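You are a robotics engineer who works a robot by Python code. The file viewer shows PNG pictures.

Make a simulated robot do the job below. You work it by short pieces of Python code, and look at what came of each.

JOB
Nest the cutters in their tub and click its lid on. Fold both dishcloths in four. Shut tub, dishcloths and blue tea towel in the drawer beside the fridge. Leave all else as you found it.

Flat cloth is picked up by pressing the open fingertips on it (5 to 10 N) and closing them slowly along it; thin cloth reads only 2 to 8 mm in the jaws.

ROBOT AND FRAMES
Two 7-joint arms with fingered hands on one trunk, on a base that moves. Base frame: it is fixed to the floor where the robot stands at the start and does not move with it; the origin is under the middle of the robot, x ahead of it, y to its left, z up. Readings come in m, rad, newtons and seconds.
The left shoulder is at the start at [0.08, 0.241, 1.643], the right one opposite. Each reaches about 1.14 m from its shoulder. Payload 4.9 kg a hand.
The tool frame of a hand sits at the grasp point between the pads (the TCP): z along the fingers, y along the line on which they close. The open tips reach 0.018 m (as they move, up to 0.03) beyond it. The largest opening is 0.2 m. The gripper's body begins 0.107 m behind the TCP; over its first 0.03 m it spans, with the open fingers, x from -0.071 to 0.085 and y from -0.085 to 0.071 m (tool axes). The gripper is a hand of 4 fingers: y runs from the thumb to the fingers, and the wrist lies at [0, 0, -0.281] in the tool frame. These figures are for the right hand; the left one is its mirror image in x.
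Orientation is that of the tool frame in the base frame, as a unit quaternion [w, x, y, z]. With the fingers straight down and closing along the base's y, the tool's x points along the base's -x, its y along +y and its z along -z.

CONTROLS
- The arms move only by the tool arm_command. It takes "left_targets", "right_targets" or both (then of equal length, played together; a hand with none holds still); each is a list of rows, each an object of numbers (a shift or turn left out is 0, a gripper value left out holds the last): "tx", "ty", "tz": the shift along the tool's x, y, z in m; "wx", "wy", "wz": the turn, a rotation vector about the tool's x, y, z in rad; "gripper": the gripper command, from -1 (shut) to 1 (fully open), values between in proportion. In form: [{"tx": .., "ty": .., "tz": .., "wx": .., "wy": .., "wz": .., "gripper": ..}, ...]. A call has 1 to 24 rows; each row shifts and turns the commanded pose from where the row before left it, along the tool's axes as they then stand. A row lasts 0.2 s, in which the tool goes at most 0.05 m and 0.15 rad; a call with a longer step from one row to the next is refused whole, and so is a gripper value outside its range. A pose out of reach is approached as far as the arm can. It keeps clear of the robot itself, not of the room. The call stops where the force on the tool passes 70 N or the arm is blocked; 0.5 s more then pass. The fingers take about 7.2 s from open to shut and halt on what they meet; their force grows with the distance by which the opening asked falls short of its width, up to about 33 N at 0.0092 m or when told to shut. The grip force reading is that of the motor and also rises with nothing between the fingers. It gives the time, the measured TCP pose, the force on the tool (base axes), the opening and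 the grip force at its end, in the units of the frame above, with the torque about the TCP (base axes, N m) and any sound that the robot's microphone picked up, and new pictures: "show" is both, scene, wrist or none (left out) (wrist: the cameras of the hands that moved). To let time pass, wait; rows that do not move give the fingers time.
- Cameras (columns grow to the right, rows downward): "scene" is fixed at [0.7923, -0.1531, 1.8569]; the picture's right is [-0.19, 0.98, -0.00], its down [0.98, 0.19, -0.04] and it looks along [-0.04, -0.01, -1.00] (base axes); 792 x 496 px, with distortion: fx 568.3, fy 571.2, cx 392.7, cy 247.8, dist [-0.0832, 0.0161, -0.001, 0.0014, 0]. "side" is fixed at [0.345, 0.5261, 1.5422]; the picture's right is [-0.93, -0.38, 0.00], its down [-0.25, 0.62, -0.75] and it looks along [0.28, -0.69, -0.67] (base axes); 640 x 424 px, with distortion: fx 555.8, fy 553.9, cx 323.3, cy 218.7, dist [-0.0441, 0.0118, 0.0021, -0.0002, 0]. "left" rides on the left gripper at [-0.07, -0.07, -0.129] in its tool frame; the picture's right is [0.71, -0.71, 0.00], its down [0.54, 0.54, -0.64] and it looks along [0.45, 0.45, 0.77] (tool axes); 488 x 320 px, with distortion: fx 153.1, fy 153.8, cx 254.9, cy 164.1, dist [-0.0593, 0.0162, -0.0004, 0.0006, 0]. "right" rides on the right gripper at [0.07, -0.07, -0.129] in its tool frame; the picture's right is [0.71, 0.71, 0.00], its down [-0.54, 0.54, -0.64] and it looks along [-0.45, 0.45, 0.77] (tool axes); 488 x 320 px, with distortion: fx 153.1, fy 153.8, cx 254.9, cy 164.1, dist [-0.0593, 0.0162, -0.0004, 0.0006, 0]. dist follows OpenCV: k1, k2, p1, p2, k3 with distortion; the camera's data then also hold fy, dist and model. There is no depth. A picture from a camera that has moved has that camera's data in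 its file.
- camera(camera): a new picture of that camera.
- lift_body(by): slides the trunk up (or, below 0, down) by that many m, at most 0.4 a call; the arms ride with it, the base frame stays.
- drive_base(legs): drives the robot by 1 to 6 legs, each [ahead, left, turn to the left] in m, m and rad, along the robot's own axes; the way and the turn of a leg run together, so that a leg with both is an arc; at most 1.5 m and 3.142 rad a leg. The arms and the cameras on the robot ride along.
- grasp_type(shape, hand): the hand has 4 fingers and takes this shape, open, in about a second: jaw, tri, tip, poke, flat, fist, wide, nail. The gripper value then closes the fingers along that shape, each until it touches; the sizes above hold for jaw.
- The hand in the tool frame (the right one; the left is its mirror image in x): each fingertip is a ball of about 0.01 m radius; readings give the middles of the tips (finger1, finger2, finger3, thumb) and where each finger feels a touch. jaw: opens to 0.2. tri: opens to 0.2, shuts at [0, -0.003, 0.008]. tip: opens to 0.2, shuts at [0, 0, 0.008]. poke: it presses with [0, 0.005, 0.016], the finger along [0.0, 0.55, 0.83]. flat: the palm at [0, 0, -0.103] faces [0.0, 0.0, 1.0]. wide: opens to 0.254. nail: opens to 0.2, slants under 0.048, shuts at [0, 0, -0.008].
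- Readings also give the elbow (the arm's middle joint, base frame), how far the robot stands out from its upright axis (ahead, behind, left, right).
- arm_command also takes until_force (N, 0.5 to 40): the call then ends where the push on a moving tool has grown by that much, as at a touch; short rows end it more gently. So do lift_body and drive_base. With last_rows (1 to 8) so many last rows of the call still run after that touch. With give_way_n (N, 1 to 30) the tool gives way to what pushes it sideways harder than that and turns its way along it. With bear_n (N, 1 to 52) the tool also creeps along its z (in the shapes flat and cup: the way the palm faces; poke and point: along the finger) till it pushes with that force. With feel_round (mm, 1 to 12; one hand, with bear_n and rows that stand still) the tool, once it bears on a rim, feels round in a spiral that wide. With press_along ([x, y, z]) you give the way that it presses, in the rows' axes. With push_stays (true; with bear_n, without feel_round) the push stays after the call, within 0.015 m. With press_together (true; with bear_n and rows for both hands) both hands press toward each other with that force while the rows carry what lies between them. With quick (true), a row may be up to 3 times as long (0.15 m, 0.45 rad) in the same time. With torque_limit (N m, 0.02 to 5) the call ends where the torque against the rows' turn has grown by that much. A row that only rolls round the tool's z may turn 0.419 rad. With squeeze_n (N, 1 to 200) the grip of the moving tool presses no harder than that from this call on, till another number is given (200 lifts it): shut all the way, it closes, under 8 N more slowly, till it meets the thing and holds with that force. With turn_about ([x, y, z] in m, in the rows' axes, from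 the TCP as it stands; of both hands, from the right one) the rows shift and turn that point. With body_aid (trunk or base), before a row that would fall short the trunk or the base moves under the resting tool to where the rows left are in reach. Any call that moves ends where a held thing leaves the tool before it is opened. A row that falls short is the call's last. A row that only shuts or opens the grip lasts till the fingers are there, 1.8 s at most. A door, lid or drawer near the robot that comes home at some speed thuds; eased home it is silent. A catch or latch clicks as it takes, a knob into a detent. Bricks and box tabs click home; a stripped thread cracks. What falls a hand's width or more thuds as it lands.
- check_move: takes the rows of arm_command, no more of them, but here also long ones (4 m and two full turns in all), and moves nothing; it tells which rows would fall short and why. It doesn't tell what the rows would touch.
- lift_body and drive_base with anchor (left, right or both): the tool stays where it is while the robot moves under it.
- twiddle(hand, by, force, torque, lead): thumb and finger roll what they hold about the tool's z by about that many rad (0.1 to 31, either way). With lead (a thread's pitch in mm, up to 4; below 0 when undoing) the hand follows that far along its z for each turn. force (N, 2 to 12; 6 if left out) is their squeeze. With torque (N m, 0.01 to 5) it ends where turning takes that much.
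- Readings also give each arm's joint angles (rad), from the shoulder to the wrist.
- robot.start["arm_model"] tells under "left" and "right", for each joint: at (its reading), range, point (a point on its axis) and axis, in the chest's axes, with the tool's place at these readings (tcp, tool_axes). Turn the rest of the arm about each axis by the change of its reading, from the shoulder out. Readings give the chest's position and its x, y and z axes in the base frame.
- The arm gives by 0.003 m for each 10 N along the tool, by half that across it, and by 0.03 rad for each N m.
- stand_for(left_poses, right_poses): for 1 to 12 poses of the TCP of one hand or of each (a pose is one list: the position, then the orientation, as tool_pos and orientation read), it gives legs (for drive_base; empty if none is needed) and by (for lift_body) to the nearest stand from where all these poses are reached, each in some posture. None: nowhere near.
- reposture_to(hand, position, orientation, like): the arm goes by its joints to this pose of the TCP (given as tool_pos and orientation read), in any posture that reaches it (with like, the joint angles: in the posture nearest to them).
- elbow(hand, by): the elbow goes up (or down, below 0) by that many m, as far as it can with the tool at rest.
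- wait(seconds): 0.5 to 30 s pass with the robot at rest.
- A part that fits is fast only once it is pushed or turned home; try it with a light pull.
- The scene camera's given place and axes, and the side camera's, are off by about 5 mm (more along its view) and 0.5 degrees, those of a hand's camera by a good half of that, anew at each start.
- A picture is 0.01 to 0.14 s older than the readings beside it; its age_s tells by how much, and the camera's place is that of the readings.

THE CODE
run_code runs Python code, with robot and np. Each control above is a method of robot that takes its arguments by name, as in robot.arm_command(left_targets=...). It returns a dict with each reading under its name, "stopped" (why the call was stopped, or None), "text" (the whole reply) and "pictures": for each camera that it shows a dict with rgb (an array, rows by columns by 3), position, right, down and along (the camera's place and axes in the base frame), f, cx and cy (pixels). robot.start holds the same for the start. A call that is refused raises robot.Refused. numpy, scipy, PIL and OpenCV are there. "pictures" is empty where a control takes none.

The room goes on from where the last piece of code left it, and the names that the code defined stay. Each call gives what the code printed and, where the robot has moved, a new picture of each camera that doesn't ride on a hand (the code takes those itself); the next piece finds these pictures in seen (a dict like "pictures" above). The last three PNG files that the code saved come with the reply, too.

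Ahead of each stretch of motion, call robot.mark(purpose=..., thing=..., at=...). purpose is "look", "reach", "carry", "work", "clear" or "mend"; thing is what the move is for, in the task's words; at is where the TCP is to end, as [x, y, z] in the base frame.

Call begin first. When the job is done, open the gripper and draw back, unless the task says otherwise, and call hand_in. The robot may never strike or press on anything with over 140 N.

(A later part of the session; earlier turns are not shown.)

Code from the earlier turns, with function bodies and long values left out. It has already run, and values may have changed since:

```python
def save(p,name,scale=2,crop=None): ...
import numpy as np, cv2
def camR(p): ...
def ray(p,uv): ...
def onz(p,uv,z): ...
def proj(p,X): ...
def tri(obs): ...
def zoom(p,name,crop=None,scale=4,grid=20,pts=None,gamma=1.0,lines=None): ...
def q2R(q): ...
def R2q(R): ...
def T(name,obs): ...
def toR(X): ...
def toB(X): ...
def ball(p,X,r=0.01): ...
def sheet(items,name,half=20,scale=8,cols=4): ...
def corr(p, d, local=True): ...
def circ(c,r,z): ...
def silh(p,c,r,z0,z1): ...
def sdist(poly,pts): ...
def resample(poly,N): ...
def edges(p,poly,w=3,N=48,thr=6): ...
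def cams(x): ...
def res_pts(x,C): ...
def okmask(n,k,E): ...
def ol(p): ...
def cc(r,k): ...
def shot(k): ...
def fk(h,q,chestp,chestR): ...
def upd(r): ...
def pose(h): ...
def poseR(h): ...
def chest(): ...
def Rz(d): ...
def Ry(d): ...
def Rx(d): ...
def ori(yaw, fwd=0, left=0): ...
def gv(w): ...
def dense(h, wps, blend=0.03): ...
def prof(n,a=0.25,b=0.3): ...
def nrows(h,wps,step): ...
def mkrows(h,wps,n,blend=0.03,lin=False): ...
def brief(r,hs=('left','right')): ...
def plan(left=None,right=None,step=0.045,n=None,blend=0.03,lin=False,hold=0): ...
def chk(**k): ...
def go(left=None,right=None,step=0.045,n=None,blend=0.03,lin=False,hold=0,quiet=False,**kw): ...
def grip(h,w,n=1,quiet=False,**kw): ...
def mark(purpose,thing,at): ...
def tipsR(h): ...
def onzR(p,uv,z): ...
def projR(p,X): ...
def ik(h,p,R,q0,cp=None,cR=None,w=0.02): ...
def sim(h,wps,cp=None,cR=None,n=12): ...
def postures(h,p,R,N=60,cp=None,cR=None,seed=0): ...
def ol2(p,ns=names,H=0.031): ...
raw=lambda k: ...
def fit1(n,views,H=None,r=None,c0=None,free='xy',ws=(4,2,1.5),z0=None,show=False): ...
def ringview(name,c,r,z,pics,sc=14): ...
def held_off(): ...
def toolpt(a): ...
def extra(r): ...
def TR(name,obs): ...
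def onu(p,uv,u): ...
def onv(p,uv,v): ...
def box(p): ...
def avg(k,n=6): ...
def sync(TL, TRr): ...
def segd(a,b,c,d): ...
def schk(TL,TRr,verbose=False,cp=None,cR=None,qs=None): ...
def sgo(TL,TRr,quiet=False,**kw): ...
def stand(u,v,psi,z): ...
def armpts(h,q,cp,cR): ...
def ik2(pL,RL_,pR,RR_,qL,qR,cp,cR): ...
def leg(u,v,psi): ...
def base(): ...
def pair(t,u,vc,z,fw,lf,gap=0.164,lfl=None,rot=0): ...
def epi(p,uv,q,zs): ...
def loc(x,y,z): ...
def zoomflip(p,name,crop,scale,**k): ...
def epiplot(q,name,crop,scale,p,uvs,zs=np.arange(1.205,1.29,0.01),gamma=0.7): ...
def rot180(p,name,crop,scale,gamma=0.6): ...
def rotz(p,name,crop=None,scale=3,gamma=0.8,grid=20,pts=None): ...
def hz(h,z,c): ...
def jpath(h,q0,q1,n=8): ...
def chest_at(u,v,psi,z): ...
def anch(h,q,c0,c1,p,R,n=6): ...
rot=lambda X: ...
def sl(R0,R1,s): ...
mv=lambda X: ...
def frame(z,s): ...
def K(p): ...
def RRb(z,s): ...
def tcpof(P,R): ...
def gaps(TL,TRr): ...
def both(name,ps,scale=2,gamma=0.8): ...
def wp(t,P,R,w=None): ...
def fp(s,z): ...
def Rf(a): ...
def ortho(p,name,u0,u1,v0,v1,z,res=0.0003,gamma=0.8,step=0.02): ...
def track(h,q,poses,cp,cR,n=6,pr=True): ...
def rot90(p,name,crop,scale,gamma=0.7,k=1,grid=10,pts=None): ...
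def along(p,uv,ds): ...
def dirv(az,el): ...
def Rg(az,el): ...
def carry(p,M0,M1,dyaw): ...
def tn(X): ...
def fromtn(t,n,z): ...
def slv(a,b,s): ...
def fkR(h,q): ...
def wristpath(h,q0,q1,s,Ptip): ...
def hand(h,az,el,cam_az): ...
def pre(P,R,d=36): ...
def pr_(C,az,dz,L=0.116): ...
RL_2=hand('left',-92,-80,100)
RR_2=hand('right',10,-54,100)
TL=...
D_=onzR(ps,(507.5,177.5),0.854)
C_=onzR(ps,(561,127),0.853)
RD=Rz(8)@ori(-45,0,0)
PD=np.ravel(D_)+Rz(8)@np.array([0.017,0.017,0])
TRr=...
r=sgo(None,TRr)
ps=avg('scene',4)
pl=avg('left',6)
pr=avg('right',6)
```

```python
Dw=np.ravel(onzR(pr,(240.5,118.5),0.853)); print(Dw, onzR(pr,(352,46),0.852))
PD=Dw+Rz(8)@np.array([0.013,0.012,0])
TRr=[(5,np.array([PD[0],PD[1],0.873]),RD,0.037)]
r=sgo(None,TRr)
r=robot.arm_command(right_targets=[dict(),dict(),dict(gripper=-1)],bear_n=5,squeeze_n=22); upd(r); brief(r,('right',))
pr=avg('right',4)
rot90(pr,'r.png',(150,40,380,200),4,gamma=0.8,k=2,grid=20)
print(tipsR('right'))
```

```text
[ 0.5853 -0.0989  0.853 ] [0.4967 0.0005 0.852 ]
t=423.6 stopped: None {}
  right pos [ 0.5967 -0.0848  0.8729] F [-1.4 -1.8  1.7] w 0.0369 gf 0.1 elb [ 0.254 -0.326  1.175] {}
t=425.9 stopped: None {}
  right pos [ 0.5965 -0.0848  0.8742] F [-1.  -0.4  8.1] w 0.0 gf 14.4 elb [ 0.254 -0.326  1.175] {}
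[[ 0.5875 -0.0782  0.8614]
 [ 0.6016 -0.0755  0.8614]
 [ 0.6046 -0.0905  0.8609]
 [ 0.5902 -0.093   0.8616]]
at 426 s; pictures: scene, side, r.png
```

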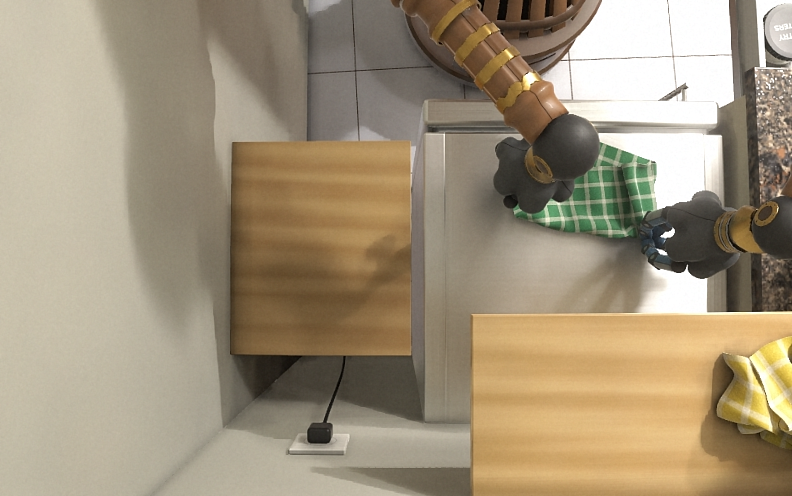

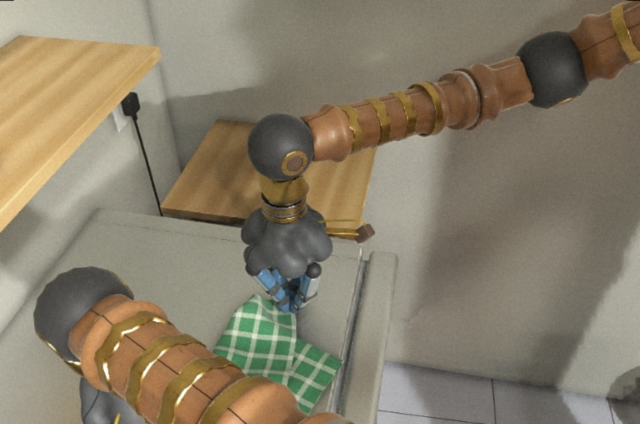

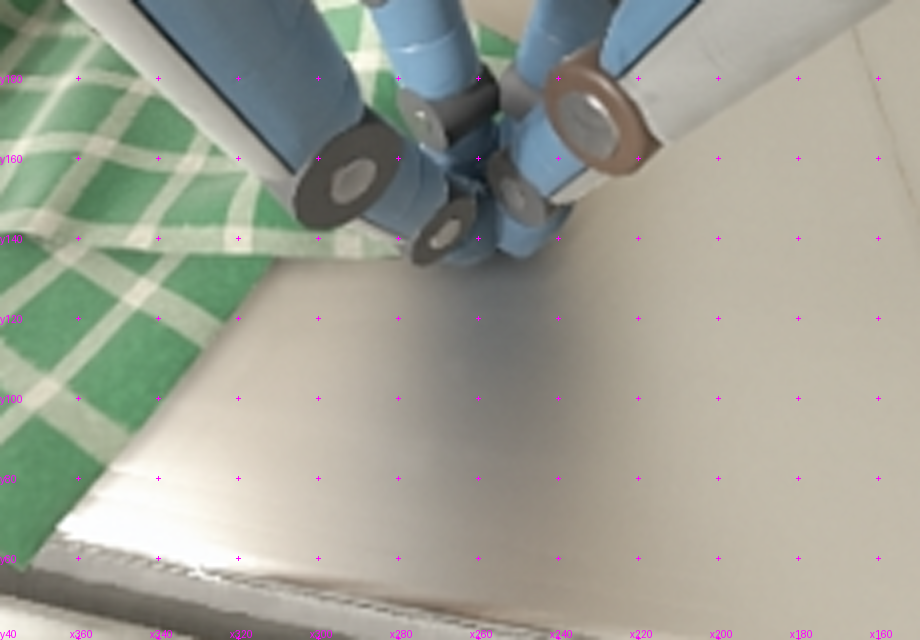

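```python
r=robot.arm_command(left_targets=[dict(gripper=gv(0.03))]); upd(r); brief(r,('left',))
RRt=hand('right',105,-60,215)
RC=hand('left',0,-90,240)
PC=np.array([0.5133,0.0084,0.86])
mark('reach','green dishcloth',[PC[0],PC[1],0.872])
TRr=[wp(4,np.array([0.598,-0.087,0.878]),sl(RD,RRt,0.15)),wp(12,np.array([0.603,-0.095,0.888]),RRt),wp(22,np.array([0.603,-0.095,0.888]),RRt)]
RL0=poseR('left')[1]
def yawL(s): return hand('left',-92,-80-10*s,100+140*s)
TL=[wp(3,np.array([0.697,0.162,0.895]),yawL(0.05),0.034),wp(8,np.array([0.65,0.16,0.94]),yawL(0.3),0.037),wp(13,np.array([0.565,0.10,0.945]),yawL(0.58),0.037),wp(18,np.array([0.518,0.03,0.92]),yawL(0.85),0.037),wp(22,np.array([PC[0],PC[1],0.89]),RC,0.037)]
schk(TL,TRr,True)
```

```text
t=427.4 stopped: None {}
  left pos [0.6952 0.1512 0.8827] F [ 0.6  0.1 -0.2] w 0.03 gf 0.1 elb [0.325 0.361 1.278] {}
left 22 max step 0.024 0.144
right 22 max step 0.005 0.099
min hand gap 0.165
['every row is in reach']
1  [0.7  0.15 0.89] [ 0.3  1.1 -1.4  0.8  1.3 -1.3 -1.7] 0.00 el [0.33 0.36 1.28] | [ 0.6  -0.09  0.88] [ 0.5  0.8 -1.2  1.3  0.7 -1.6 -0.3] 0.00 el [ 0.26 -0.32  1.18] | 0.31
2  [0.7  0.16 0.9 ] [ 0.3  1.1 -1.4  0.8  1.3 -1.3 -1.7] 0.00 el [0.33 0.36 1.28] | [ 0.6  -0.09  0.88] [ 0.5  0.8 -1.2  1.3  0.8 -1.6 -0.3] 0.00 el [ 0.26 -0.33  1.18] | 0.32
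3  [0.7  0.16 0.91] [ 0.3  1.1 -1.4  0.8  1.3 -1.3 -1.6] 0.00 el [0.33 0.37 1.29] | [ 0.6  -0.09  0.89] [ 0.5  0.8 -1.2  1.3  0.8 -1.6 -0.3] 0.00 el [ 0.25 -0.33  1.18] | 0.33
4  [0.69 0.16 0.92] [ 0.4  1.1 -1.4  0.9  1.3 -1.3 -1.5] 0.00 el [0.33 0.38 1.29] | [ 0.6  -0.09  0.89] [ 0.5  0.8 -1.2  1.3  0.8 -1.6 -0.3] 0.00 el [ 0.25 -0.34  1.18] | 0.33
5  [0.69 0.16 0.93] [ 0.4  1.1 -1.4  1.   1.3 -1.3 -1.3] 0.00 el [0.33 0.39 1.29] | [ 0.6  -0.09  0.89] [ 0.5  0.8 -1.2  1.3  0.8 -1.6 -0.4] 0.00 el [ 0.25 -0.34  1.18] | 0.34
6  [0.68 0.16 0.94] [ 0.4  1.1 -1.4  1.   1.2 -1.4 -1.1] 0.00 el [0.32 0.4  1.29] | [ 0.6  -0.09  0.89] [ 0.6  0.8 -1.2  1.3  0.9 -1.6 -0.5] 0.00 el [ 0.25 -0.35  1.17] | 0.35
7  [0.66 0.16 0.95] [ 0.5  1.1 -1.4  1.1  1.2 -1.4 -1. ] 0.00 el [0.31 0.42 1.28] | [ 0.6  -0.09  0.89] [ 0.6  0.8 -1.2  1.3  0.9 -1.5 -0.6] 0.00 el [ 0.24 -0.35  1.17] | 0.37
8  [0.65 0.16 0.95] [ 0.5  1.1 -1.4  1.2  1.2 -1.4 -0.8] 0.00 el [0.31 0.42 1.28] | [ 0.6  -0.09  0.9 ] [ 0.6  0.8 -1.2  1.3  1.  -1.5 -0.7] 0.00 el [ 0.24 -0.36  1.17] | 0.39
9  [0.64 0.16 0.95] [ 0.5  1.1 -1.5  1.3  1.2 -1.5 -0.6] 0.00 el [0.3  0.43 1.27] | [ 0.6 -0.1  0.9] [ 0.6  0.8 -1.1  1.2  1.1 -1.5 -0.8] 0.00 el [ 0.24 -0.36  1.17] | 0.40
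10  [0.62 0.15 0.95] [ 0.5  1.1 -1.5  1.3  1.1 -1.5 -0.4] 0.00 el [0.3  0.43 1.26] | [ 0.6 -0.1  0.9] [ 0.6  0.8 -1.1  1.2  1.1 -1.5 -0.9] 0.00 el [ 0.24 -0.36  1.18] | 0.41
11  [0.6  0.13 0.96] [ 0.5  1.  -1.5  1.4  1.1 -1.5 -0.2] 0.00 el [0.29 0.43 1.25] | [ 0.6 -0.1  0.9] [ 0.6  0.8 -1.1  1.1  1.2 -1.5 -1. ] 0.00 el [ 0.24 -0.36  1.18] | 0.40
12  [0.58 0.12 0.96] [ 0.5  1.  -1.4  1.4  1.  -1.5 -0. ] 0.00 el [0.28 0.43 1.24] | [ 0.6 -0.1  0.9] [ 0.6  0.8 -1.1  1.1  1.2 -1.5 -1. ] 0.00 el [ 0.25 -0.36  1.18] | 0.39
13  [0.57 0.1  0.96] [ 0.5  1.  -1.4  1.5  1.  -1.6  0.1] 0.00 el [0.28 0.42 1.23] | [ 0.6 -0.1  0.9] [ 0.6  0.8 -1.1  1.1  1.2 -1.5 -1. ] 0.00 el [ 0.25 -0.36  1.18] | 0.38
14  [0.55 0.09 0.95] [ 0.5  1.  -1.4  1.5  1.  -1.6  0.3] 0.00 el [0.28 0.42 1.23] | [ 0.6 -0.1  0.9] [ 0.6  0.8 -1.1  1.1  1.2 -1.5 -1. ] 0.00 el [ 0.25 -0.36  1.18] | 0.36
15  [0.54 0.07 0.95] [ 0.5  0.9 -1.4  1.5  0.9 -1.6  0.5] 0.00 el [0.28 0.4  1.22] | [ 0.6 -0.1  0.9] [ 0.6  0.8 -1.1  1.1  1.2 -1.5 -1. ] 0.00 el [ 0.25 -0.36  1.18] | 0.35
16  [0.53 0.05 0.94] [ 0.4  0.9 -1.4  1.5  0.9 -1.6  0.6] 0.00 el [0.27 0.39 1.21] | [ 0.6 -0.1  0.9] [ 0.6  0.8 -1.1  1.1  1.2 -1.5 -1. ] 0.00 el [ 0.25 -0.36  1.18] | 0.33
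17  [0.52 0.04 0.94] [ 0.4  0.9 -1.4  1.5  0.9 -1.7  0.8] 0.00 el [0.27 0.38 1.2 ] | [ 0.6 -0.1  0.9] [ 0.6  0.8 -1.1  1.1  1.2 -1.5 -1. ] 0.00 el [ 0.25 -0.36  1.18] | 0.32
18  [0.52 0.03 0.93] [ 0.4  0.9 -1.4  1.5  0.8 -1.7  0.9] 0.00 el [0.27 0.37 1.19] | [ 0.6 -0.1  0.9] [ 0.6  0.8 -1.1  1.1  1.2 -1.5 -1. ] 0.00 el [ 0.25 -0.36  1.18] | 0.30
19  [0.52 0.02 0.92] [ 0.4  0.8 -1.4  1.5  0.8 -1.7  1. ] 0.00 el [0.27 0.36 1.19] | [ 0.6 -0.1  0.9] [ 0.6  0.8 -1.1  1.1  1.2 -1.5 -1. ] 0.00 el [ 0.25 -0.36  1.18] | 0.29
20  [0.51 0.02 0.91] [ 0.3  0.8 -1.3  1.5  0.8 -1.7  1.1] 0.00 el [0.26 0.35 1.18] | [ 0.6 -0.1  0.9] [ 0.6  0.8 -1.1  1.1  1.2 -1.5 -1. ] 0.00 el [ 0.25 -0.36  1.18] | 0.28
21  [0.51 0.01 0.9 ] [ 0.3  0.8 -1.3  1.5  0.8 -1.7  1.2] 0.00 el [0.26 0.34 1.17] | [ 0.6 -0.1  0.9] [ 0.6  0.8 -1.1  1.1  1.2 -1.5 -1. ] 0.00 el [ 0.25 -0.36  1.18] | 0.28
22  [0.51 0.01 0.9 ] [ 0.3  0.8 -1.3  1.4  0.8 -1.7  1.2] 0.00 el [0.26 0.34 1.17] | [ 0.6 -0.1  0.9] [ 0.6  0.8 -1.1  1.1  1.2 -1.5 -1. ] 0.00 el [ 0.25 -0.36  1.18] | 0.27
at 427 s; pictures: scene, side
```

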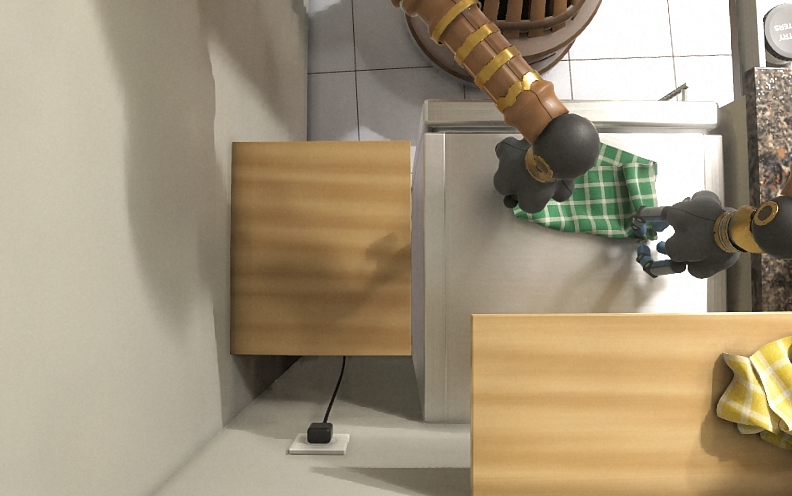

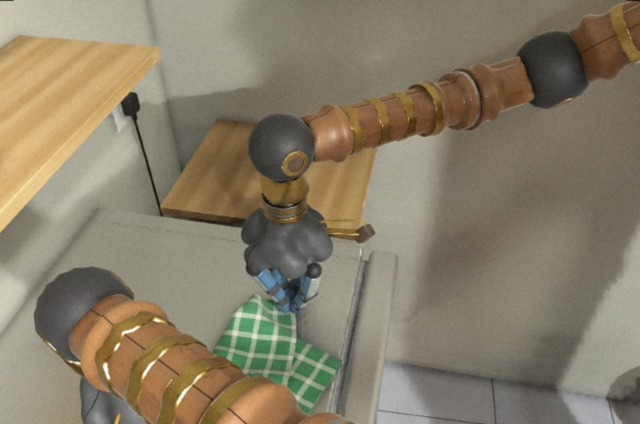

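```python
r=sgo(TL,TRr)
pl=avg('left',6); pr=avg('right',6)
rot90(pl,'l.png',(150,40,380,220),5,gamma=0.8,k=2,grid=20,pts=[projR(pl,np.array([0.4965,0,0.852]))])
rot90(pr,'r.png',(150,40,420,220),4,gamma=0.8,k=2,grid=20)
```

```text
t=433.0 stopped: None {}
  left pos [0.5125 0.0103 0.9023] F [ 0.2 -1.   0.4] w 0.0355 gf 0.1 elb [0.263 0.346 1.182] {}
  right pos [ 0.6039 -0.0996  0.8941] F [ 0.9 -1.3  0. ] w 0.0141 gf 4.2 elb [ 0.239 -0.359  1.174] {}
at 441 s; pictures: scene, side, l.png, r.png
```

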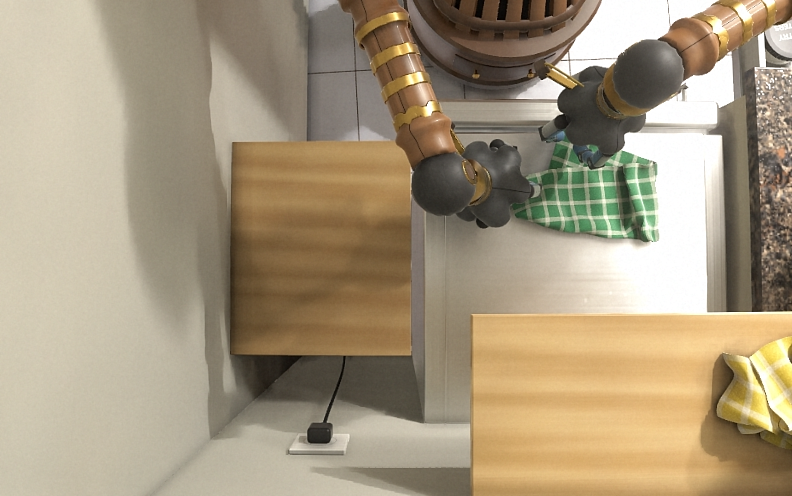

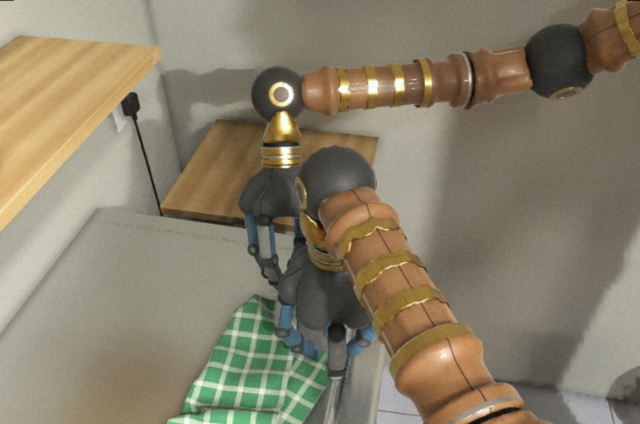

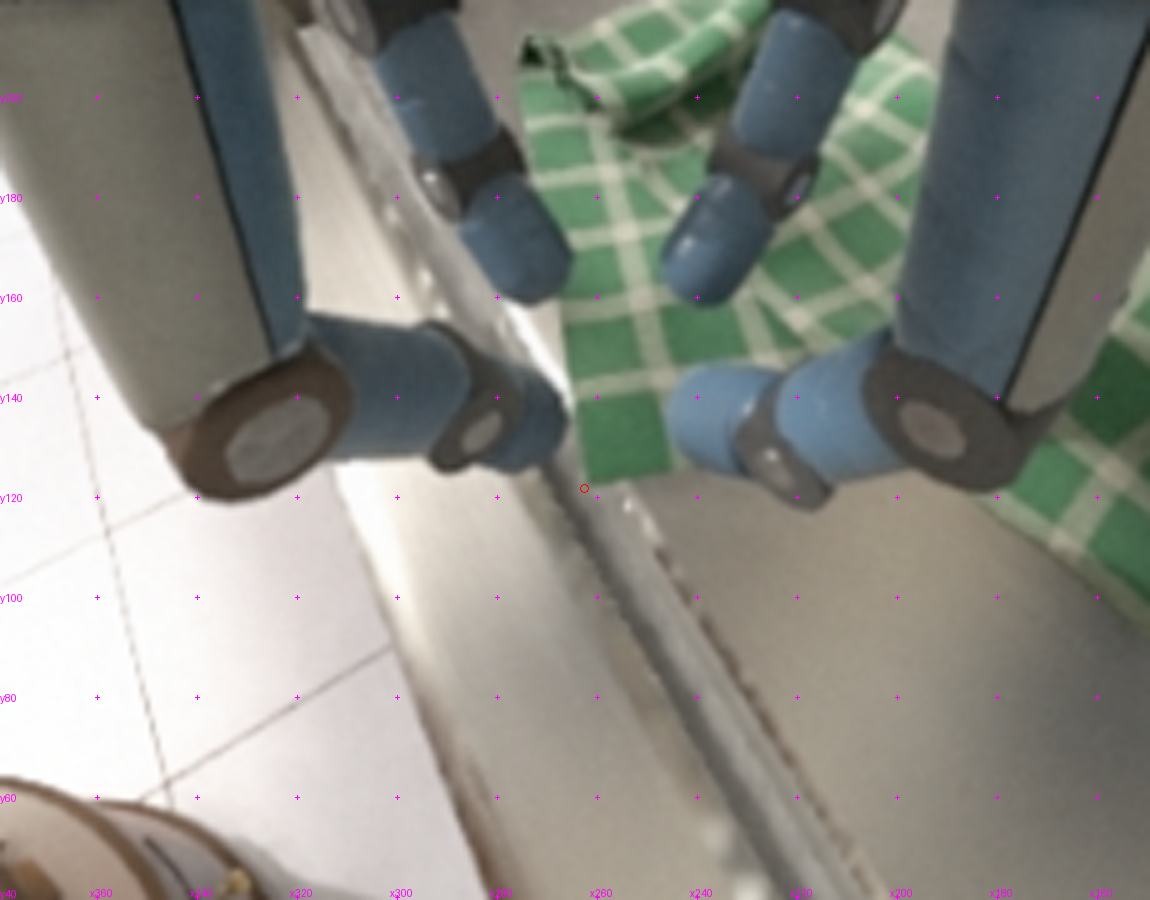

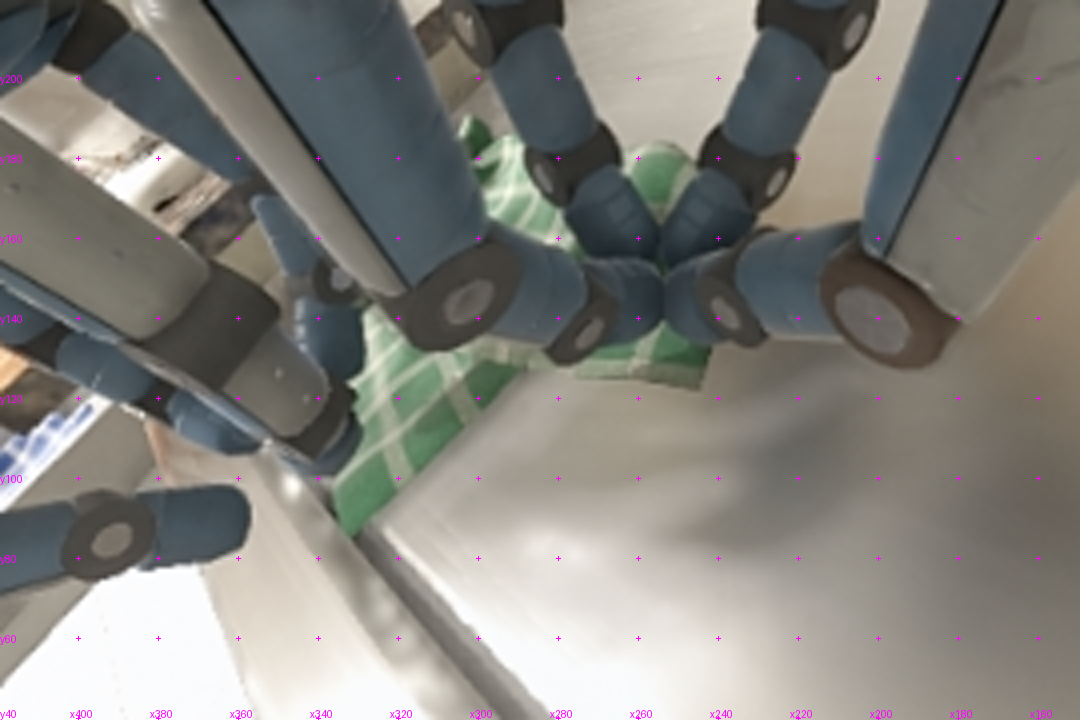

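```python
Cw=np.ravel(onzR(pl,(261.5,122),0.852)); e1=np.ravel(onzR(pl,(222,127),0.852)); e2=np.ravel(onzR(pl,(274,190),0.852))
d1_=(e1-Cw)/np.linalg.norm(e1-Cw); d2_=(e2-Cw)/np.linalg.norm(e2-Cw); print(Cw,d1_,d2_)
PC=Cw+0.0235*(d1_+d2_); print(PC)
RC=hand('left',0,-90,249)
TL=[(5,np.array([PC[0],PC[1],0.873]),RC,0.04)]
TRr=[wp(5,np.array([0.603,-0.102,0.893]),RRt,0.04)]
schk(TL,TRr,False)
r=sgo(TL,TRr)
r=robot.arm_command(left_targets=[dict(),dict(),dict()],bear_n=7); upd(r); brief(r,('left',)); print(tipsR('left'))
r=robot.arm_command(left_targets=[dict(gripper=-1)],bear_n=7,squeeze_n=25); upd(r); brief(r,('left',)); print(tipsR('left'))
pl=avg('left',4); pr=avg('right',4)
rot90(pl,'l.png',(150,60,380,220),4,gamma=0.8,k=2,grid=20)
rot90(pr,'r.png',(180,60,400,220),5,gamma=0.8,k=2,grid=20)
```

```text
[ 0.4979 -0.0004  0.852 ] [ 0.9214 -0.3886  0.    ] [0.3247 0.9458 0.    ]
[0.5271 0.0127 0.852 ]
left 5 max step 0.01 0.048
right 5 max step 0.003 0.001
min hand gap 0.166
['every row is in reach']
t=445.2 stopped: None {}
  left pos [0.5272 0.0126 0.8725] F [ 1.  -1.7  0.5] w 0.0386 gf 0.1 elb [0.256 0.333 1.173] {}
  right pos [ 0.6054 -0.1072  0.9032] F [-1.  -1.5  2.2] w 0.042 gf 0.1 elb [ 0.239 -0.364  1.176] {}
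t=446.2 stopped: None {}
  left pos [0.5278 0.0124 0.87  ] F [ 0.6 -1.1  6.6] w 0.0393 gf 0.0 elb [0.256 0.332 1.172] {}
[[ 0.54   -0.0138  0.8624]
 [ 0.5541  0.0252  0.8622]
 [ 0.5159  0.039   0.8618]
 [ 0.5003  0.0003  0.8617]]
t=448.9 stopped: None {}
  left pos [0.5275 0.0121 0.8704] F [ 1.3 -0.3  2.7] w 0.0135 gf 24.9 elb [0.257 0.332 1.172] {}
[[ 0.5292 -0.0005  0.8645]
 [ 0.5304  0.0109  0.8641]
 [ 0.5198  0.0182  0.8627]
 [ 0.5162  0.0067  0.8673]]
at 449 s; pictures: scene, side, l.png, r.png
```

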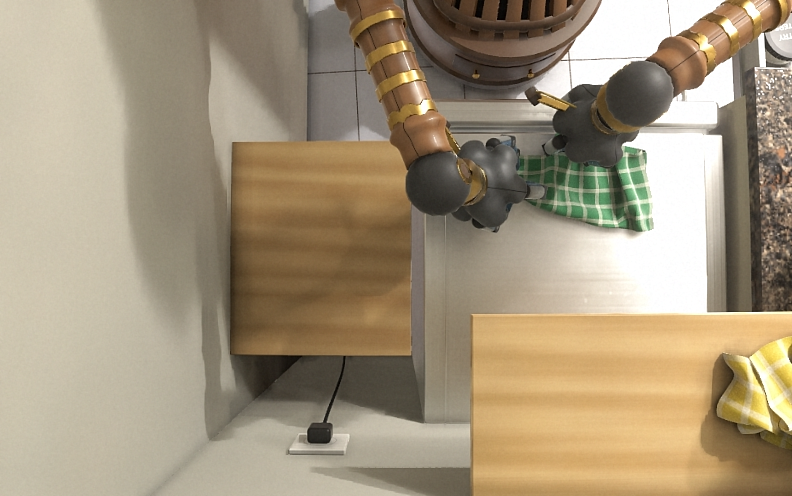

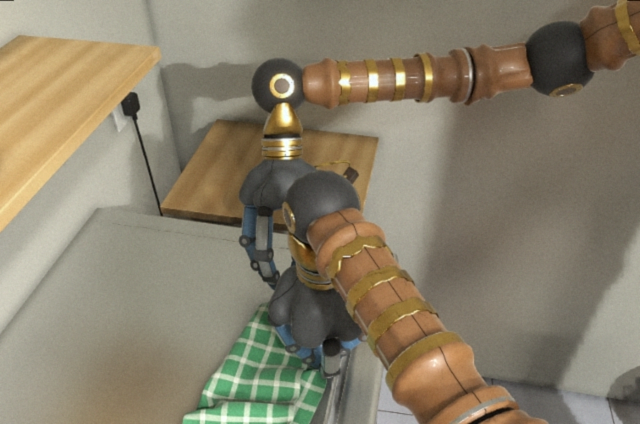

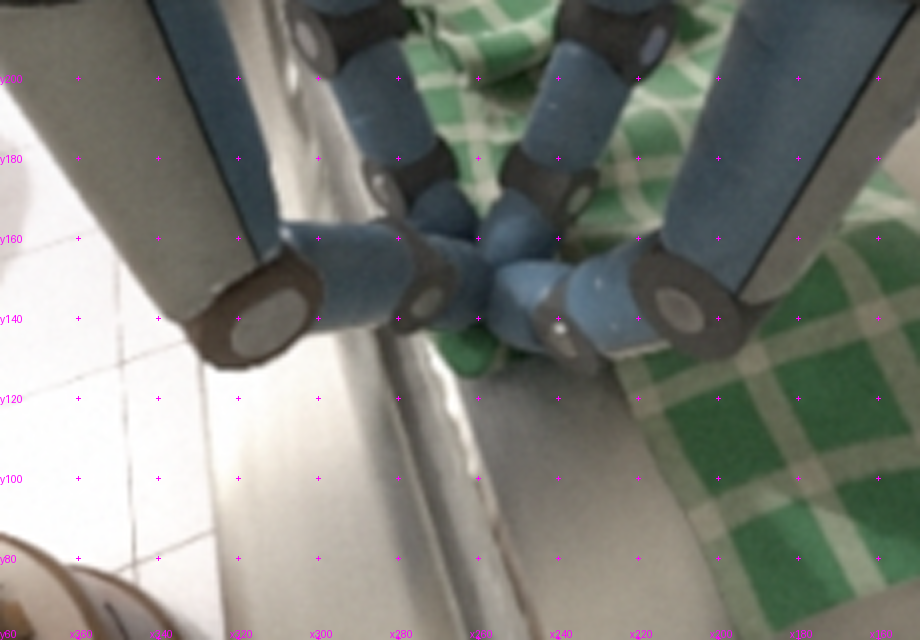

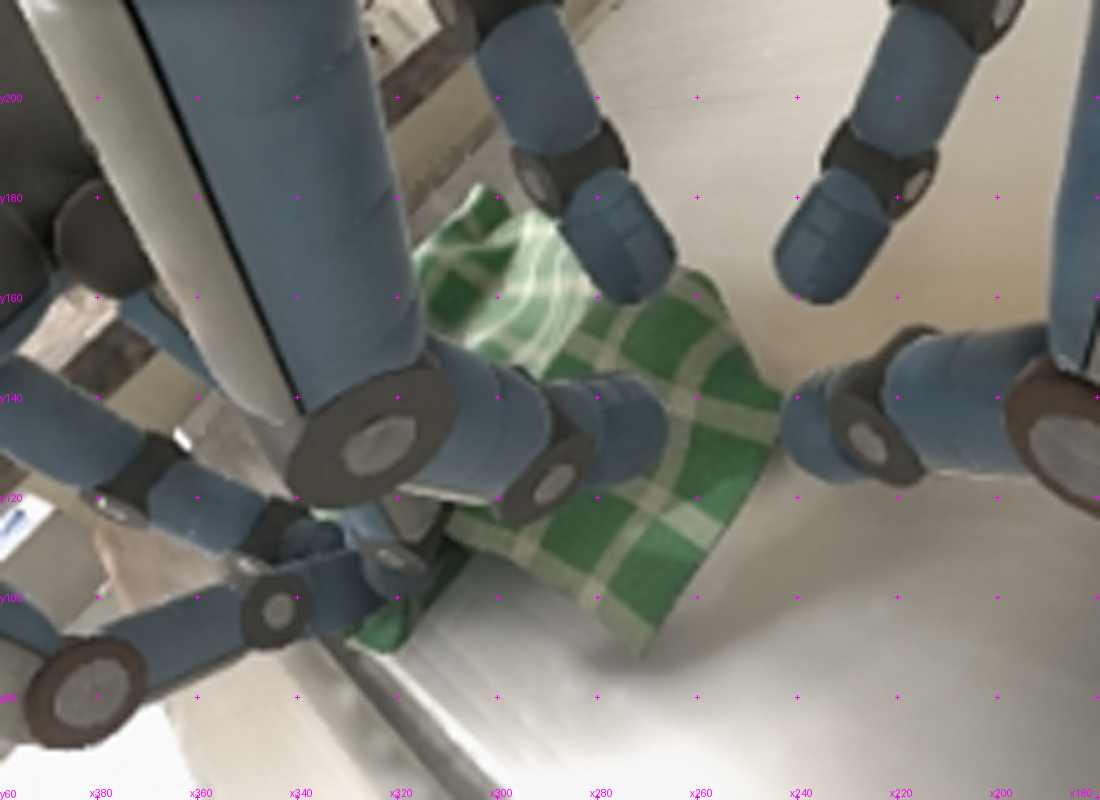

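```python
RLt=hand('left',-60,-60,222)
TL=[wp(3,np.array([0.525,0.013,0.874]),sl(RC,RLt,0.2)),wp(8,np.array([0.518,0.022,0.885]),RLt)]
r=sgo(TL,None)
pl=avg('left',6); pr=avg('right',6); ps=avg('scene',3)
rot90(pl,'l.png',(130,30,350,220),5,gamma=0.8,k=2,grid=20)
rot90(pr,'r.png',(190,50,380,200),6,gamma=0.8,k=2,grid=20)
zoom(ps,'s.png',(490,100,680,250),6,grid=20,gamma=0.8)
```

```text
Traceback (most recent call last):
  File "code206", line 3, in <module>
    r=sgo(TL,None)
  File "code60", line 57, in sgo
    r=upd(robot.arm_command(**{h+'_targets':v[0][i:i+24] for h,v in o.items()},**kw))
          ~~~~~~~~~~~~~~~~~^^^^^^^^^^^^^^^^^^^^^^^^^^^^^^^^^^^^^^^^^^^^^^^^^^^^^^^^^
Refused: row 6 steps farther than a row can; nothing moved
at 449 s; pictures: scene, side
```

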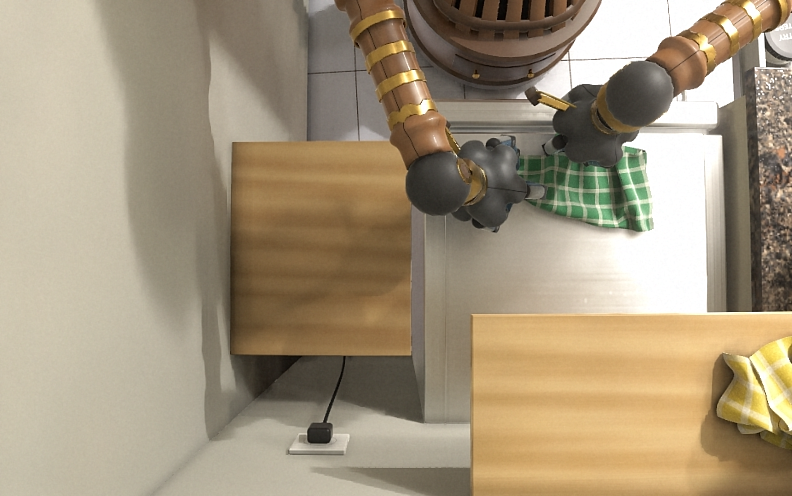

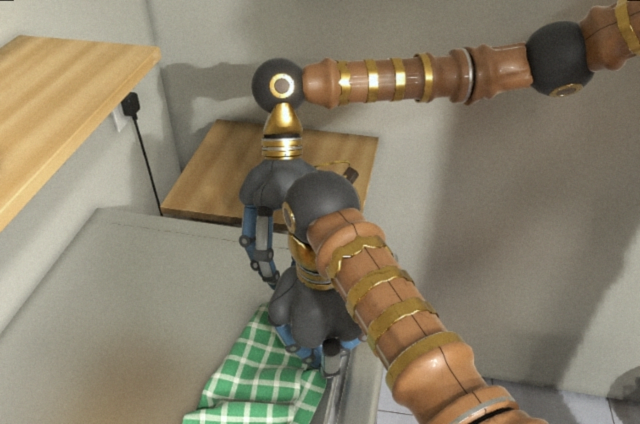

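```python
TL=[wp(3,np.array([0.525,0.013,0.872]),sl(RC,RLt,0.2)),wp(10,np.array([0.518,0.022,0.885]),RLt)]
schk(TL,None,False)
r=sgo(TL,None)
pl=avg('left',6); pr=avg('right',6); ps=avg('scene',3)
rot90(pl,'l.png',(130,30,350,220),5,gamma=0.8,k=2,grid=20)
rot90(pr,'r.png',(190,50,380,200),6,gamma=0.8,k=2,grid=20)
zoom(ps,'s.png',(490,100,680,250),6,grid=20,gamma=0.8)
```

```text
left 10 max step 0.006 0.11
['every row is in reach']
t=451.5 stopped: None {}
  left pos [0.5147 0.0274 0.8935] F [ 1.7 -0.4 -0.4] w 0.0137 gf 25.5 elb [0.144 0.438 1.121] {}
at 452 s; pictures: scene, side, l.png, r.png, s.png
```

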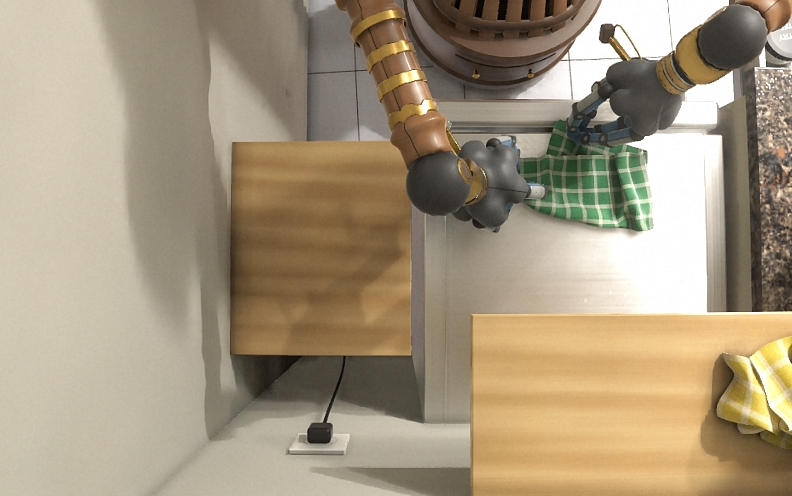

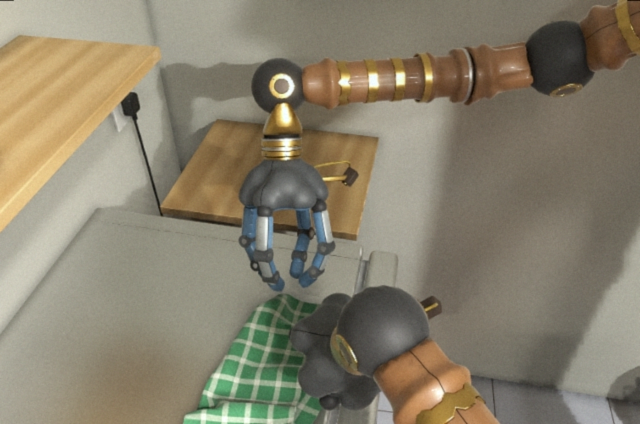

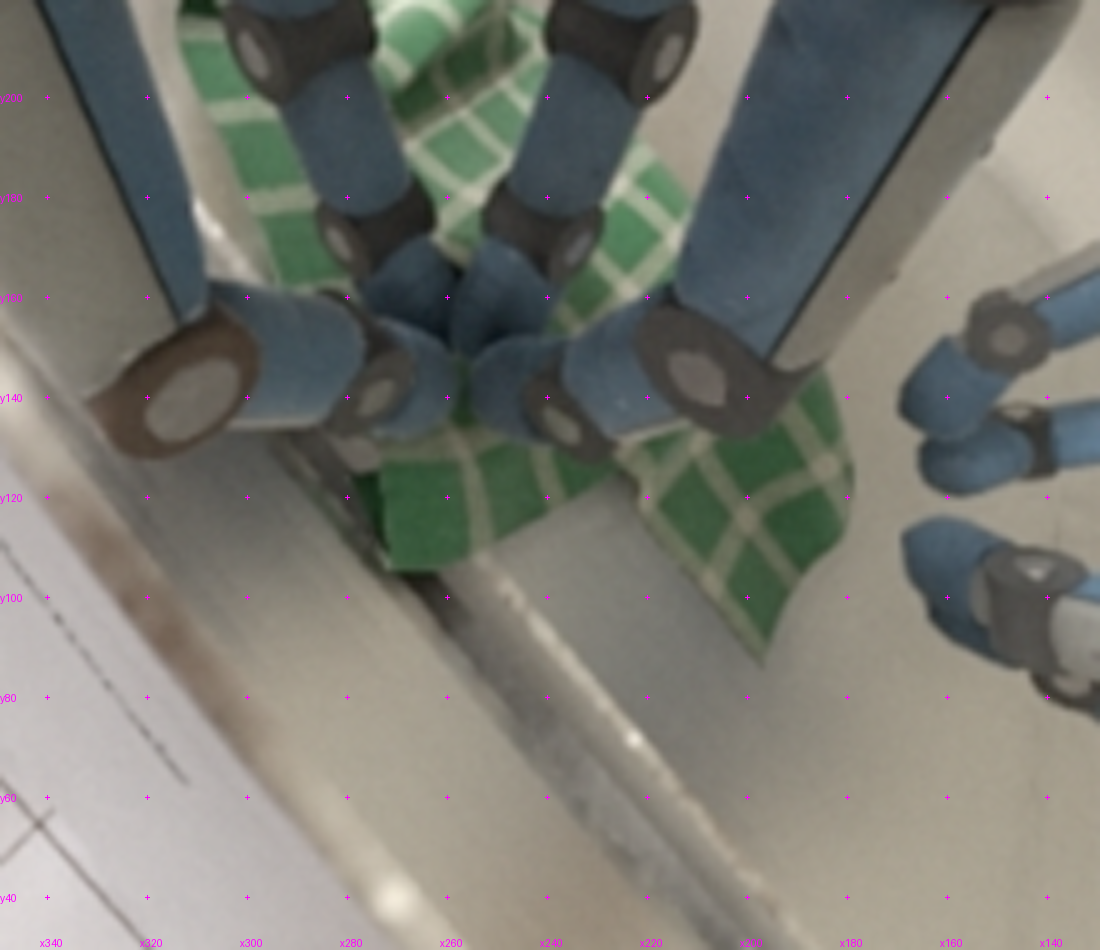

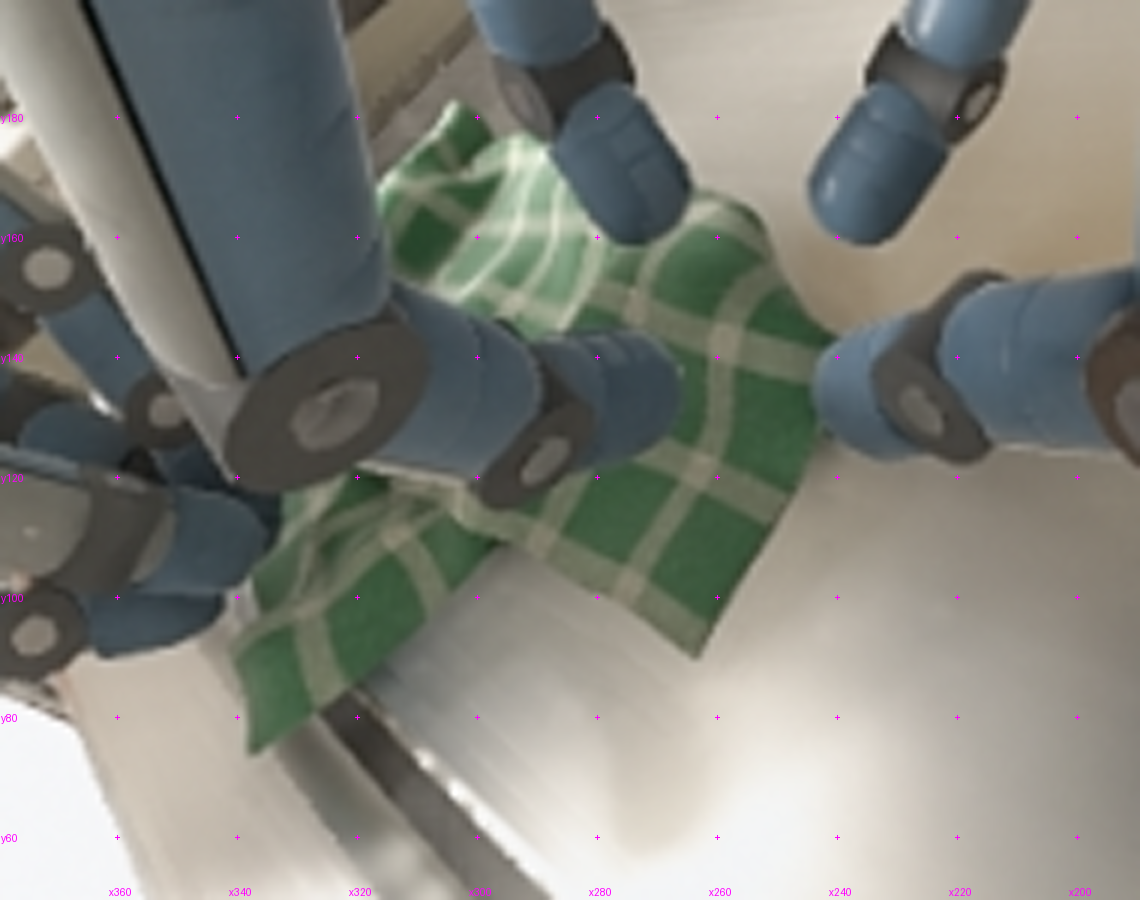

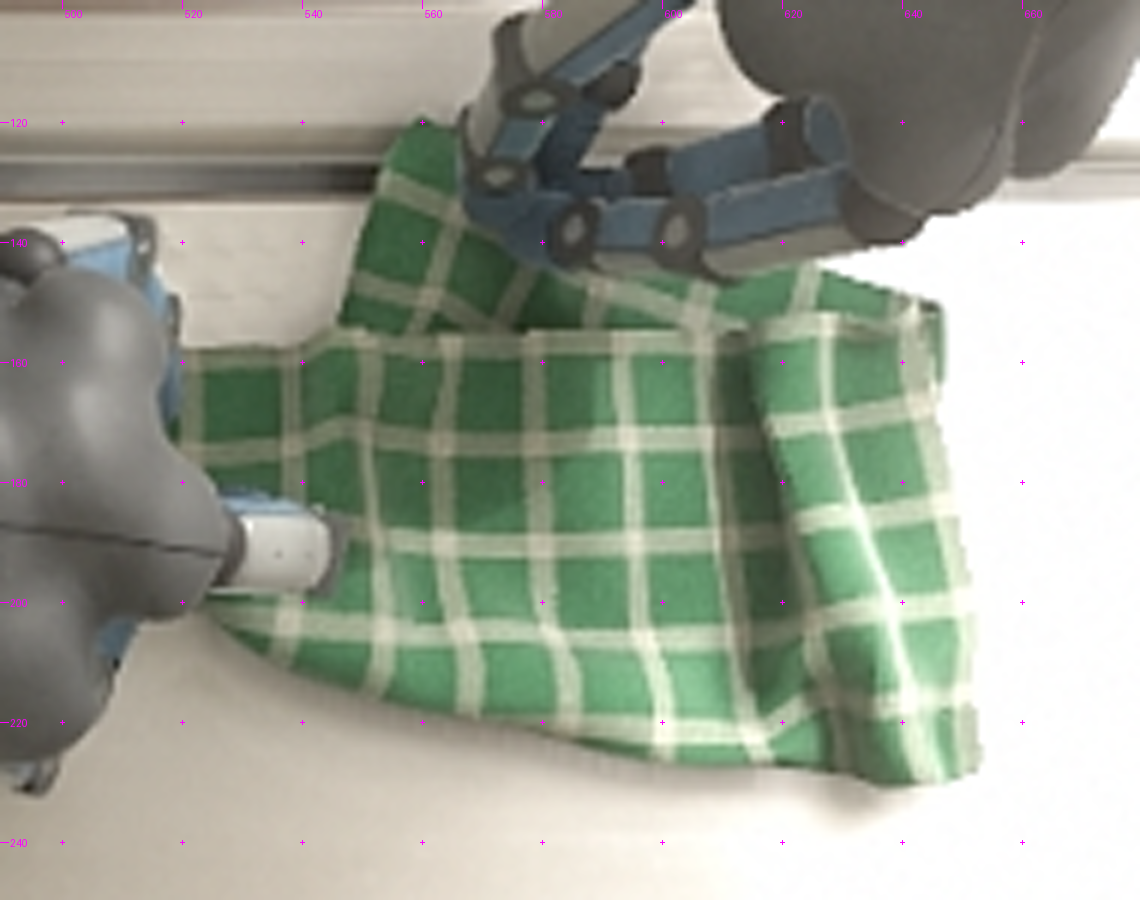

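```python
Cc=TR('C',[(pl,(271,106)),(pr,(338,74)),(ps,(560,119.5))])
Dd=TR('D',[(pl,(196.5,86.5)),(pr,(263,90))])
TR('C e1',[(pl,(252.5,109)),(pr,(324,83))])
TR('C x11',[(pl,(255,130)),(pr,(327.5,97))])
TR('C e2',[(pl,(236,118)),(pr,(306,98))])
TR('C x21',[(pl,(241,133)),(pr,(313,110))])
TR('C side1',[(pl,(274,129)),(pr,(340,91))])
TR('D x11',[(pl,(200.5,116)),(pr,(262,121))])
TR('D s1',[(pl,(207,103)),(pr,(274,101))])
TR('D e1',[(pl,(190,105)),(pr,(250,114))])
TR('D x12',[(pl,(184,126)),(pr,(259,143))])
TR('A',[(ps,(641,149)),(pr,(303,182))])
```

```text
C [ 0.4825 -0.0031  0.8559] [array([ 0.3, -0. ]), array([-0.3,  0.8]), array([-0.3, -0.4])]
D [ 0.5498 -0.0975  0.851 ] [array([ 0.2, -0.6]), array([0.1, 0.8])]
C e1 [ 0.502  -0.0167  0.8557] [array([ 0.3, -0.7]), array([-0.1,  0.7])]
C x11 [0.5127 0.0029 0.862 ] [array([ 0.6, -1.4]), array([-0. ,  1.3])]
C e2 [ 0.5302 -0.0262  0.8531] [array([ 0.4, -1.1]), array([0. , 1.1])]
C x21 [ 0.5363 -0.0066  0.86  ] [array([-0.1,  0.2]), array([-0. , -0.2])]
C side1 [0.4943 0.0176 0.8622] [array([-0.1,  0.2]), array([ 0. , -0.2])]
D x11 [ 0.5834 -0.0724  0.8499] [array([ 0.2, -0.5]), array([0.1, 0.7])]
D s1 [ 0.5547 -0.0728  0.8503] [array([ 0.4, -1. ]), array([0.1, 1.2])]
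D e1 [ 0.5819 -0.0955  0.8511] [array([ 0.6, -1.6]), array([0.4, 2.2])]
D x12 [ 0.6049 -0.0771  0.8706] [array([ 0.1, -0.1]), array([0. , 0.2])]
A [0.6006 0.0785 0.9226] [array([-20.1,  30.2]), array([31. , -9.1])]
at 452 s; pictures: none, as the robot has not moved
```

```python
RD=hand('right',180,-87,182)
PD=np.array([0.549,-0.058,0.86])
RLa=hand('left',-80,-76,180)
mark('reach','green dishcloth',[PD[0],PD[1],0.872])
TL=[wp(4,np.array([0.515,0.06,0.915]),sl(RLt,RLa,0.25),0.025),wp(9,np.array([0.53,0.11,0.935]),sl(RLt,RLa,0.8),0.035),wp(14,np.array([0.535,0.115,0.93]),RLa,0.04)]
TRr=[wp(4,np.array([0.59,-0.095,0.905]),sl(RRt,RD,0.25),0.055),wp(9,np.array([0.557,-0.066,0.895]),sl(RRt,RD,0.85),0.066),wp(11,np.array([0.55,-0.059,0.882]),RD,0.066),(14,np.array([PD[0],PD[1],0.8735]),RD,0.066)]
schk(TL,TRr,False)
```

```text
left 14 max step 0.016 0.096
right 14 max step 0.011 0.102
min hand gap 0.189
['every row is in reach']
at 452 s; pictures: scene, side
```

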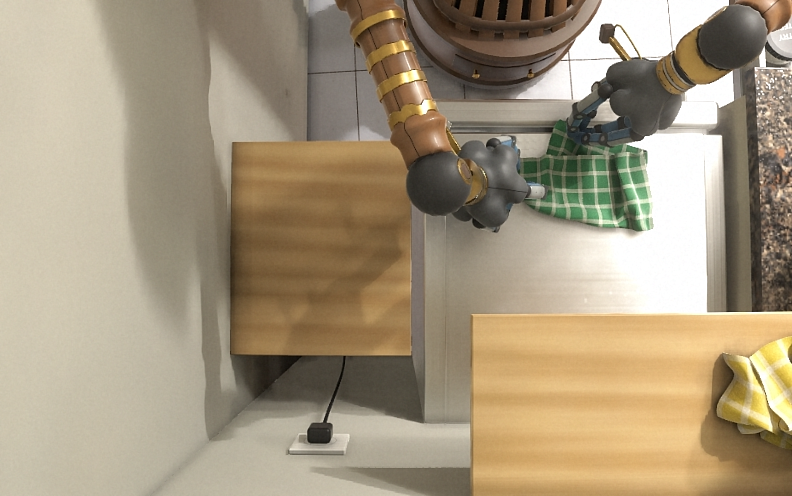

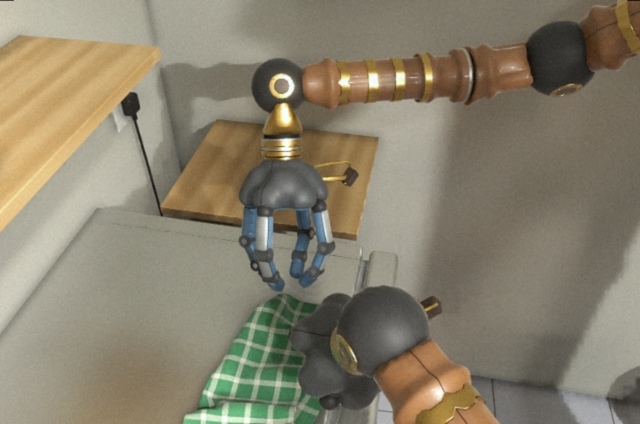

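```python
r=sgo(TL,TRr)
r=robot.arm_command(right_targets=[dict(),dict(),dict()],bear_n=7); upd(r); brief(r,('right',)); print(tipsR('right'))
pr=avg('right',4)
rot90(pr,'r0.png',(170,70,360,210),5,gamma=0.8,k=2,grid=20)
```

```text
t=455.9 stopped: None {}
  left pos [0.5344 0.1173 0.9403] F [-0.2 -0.8 -1.4] w 0.0401 gf 0.1 elb [0.234 0.489 1.228] {}
  right pos [ 0.5483 -0.0584  0.8731] F [-1.   0.7  1.7] w 0.0661 gf 0.2 elb [ 0.235 -0.319  1.154] {}
t=456.7 stopped: None {}
  right pos [ 0.5493 -0.0588  0.8716] F [0.2 1.5 4. ] w 0.0663 gf 0.0 elb [ 0.234 -0.32   1.154] {}
[[ 0.5176 -0.0295  0.8652]
 [ 0.5763 -0.0267  0.8629]
 [ 0.5805 -0.0872  0.8624]
 [ 0.52   -0.09    0.8652]]
at 457 s; pictures: scene, side, r0.png
```

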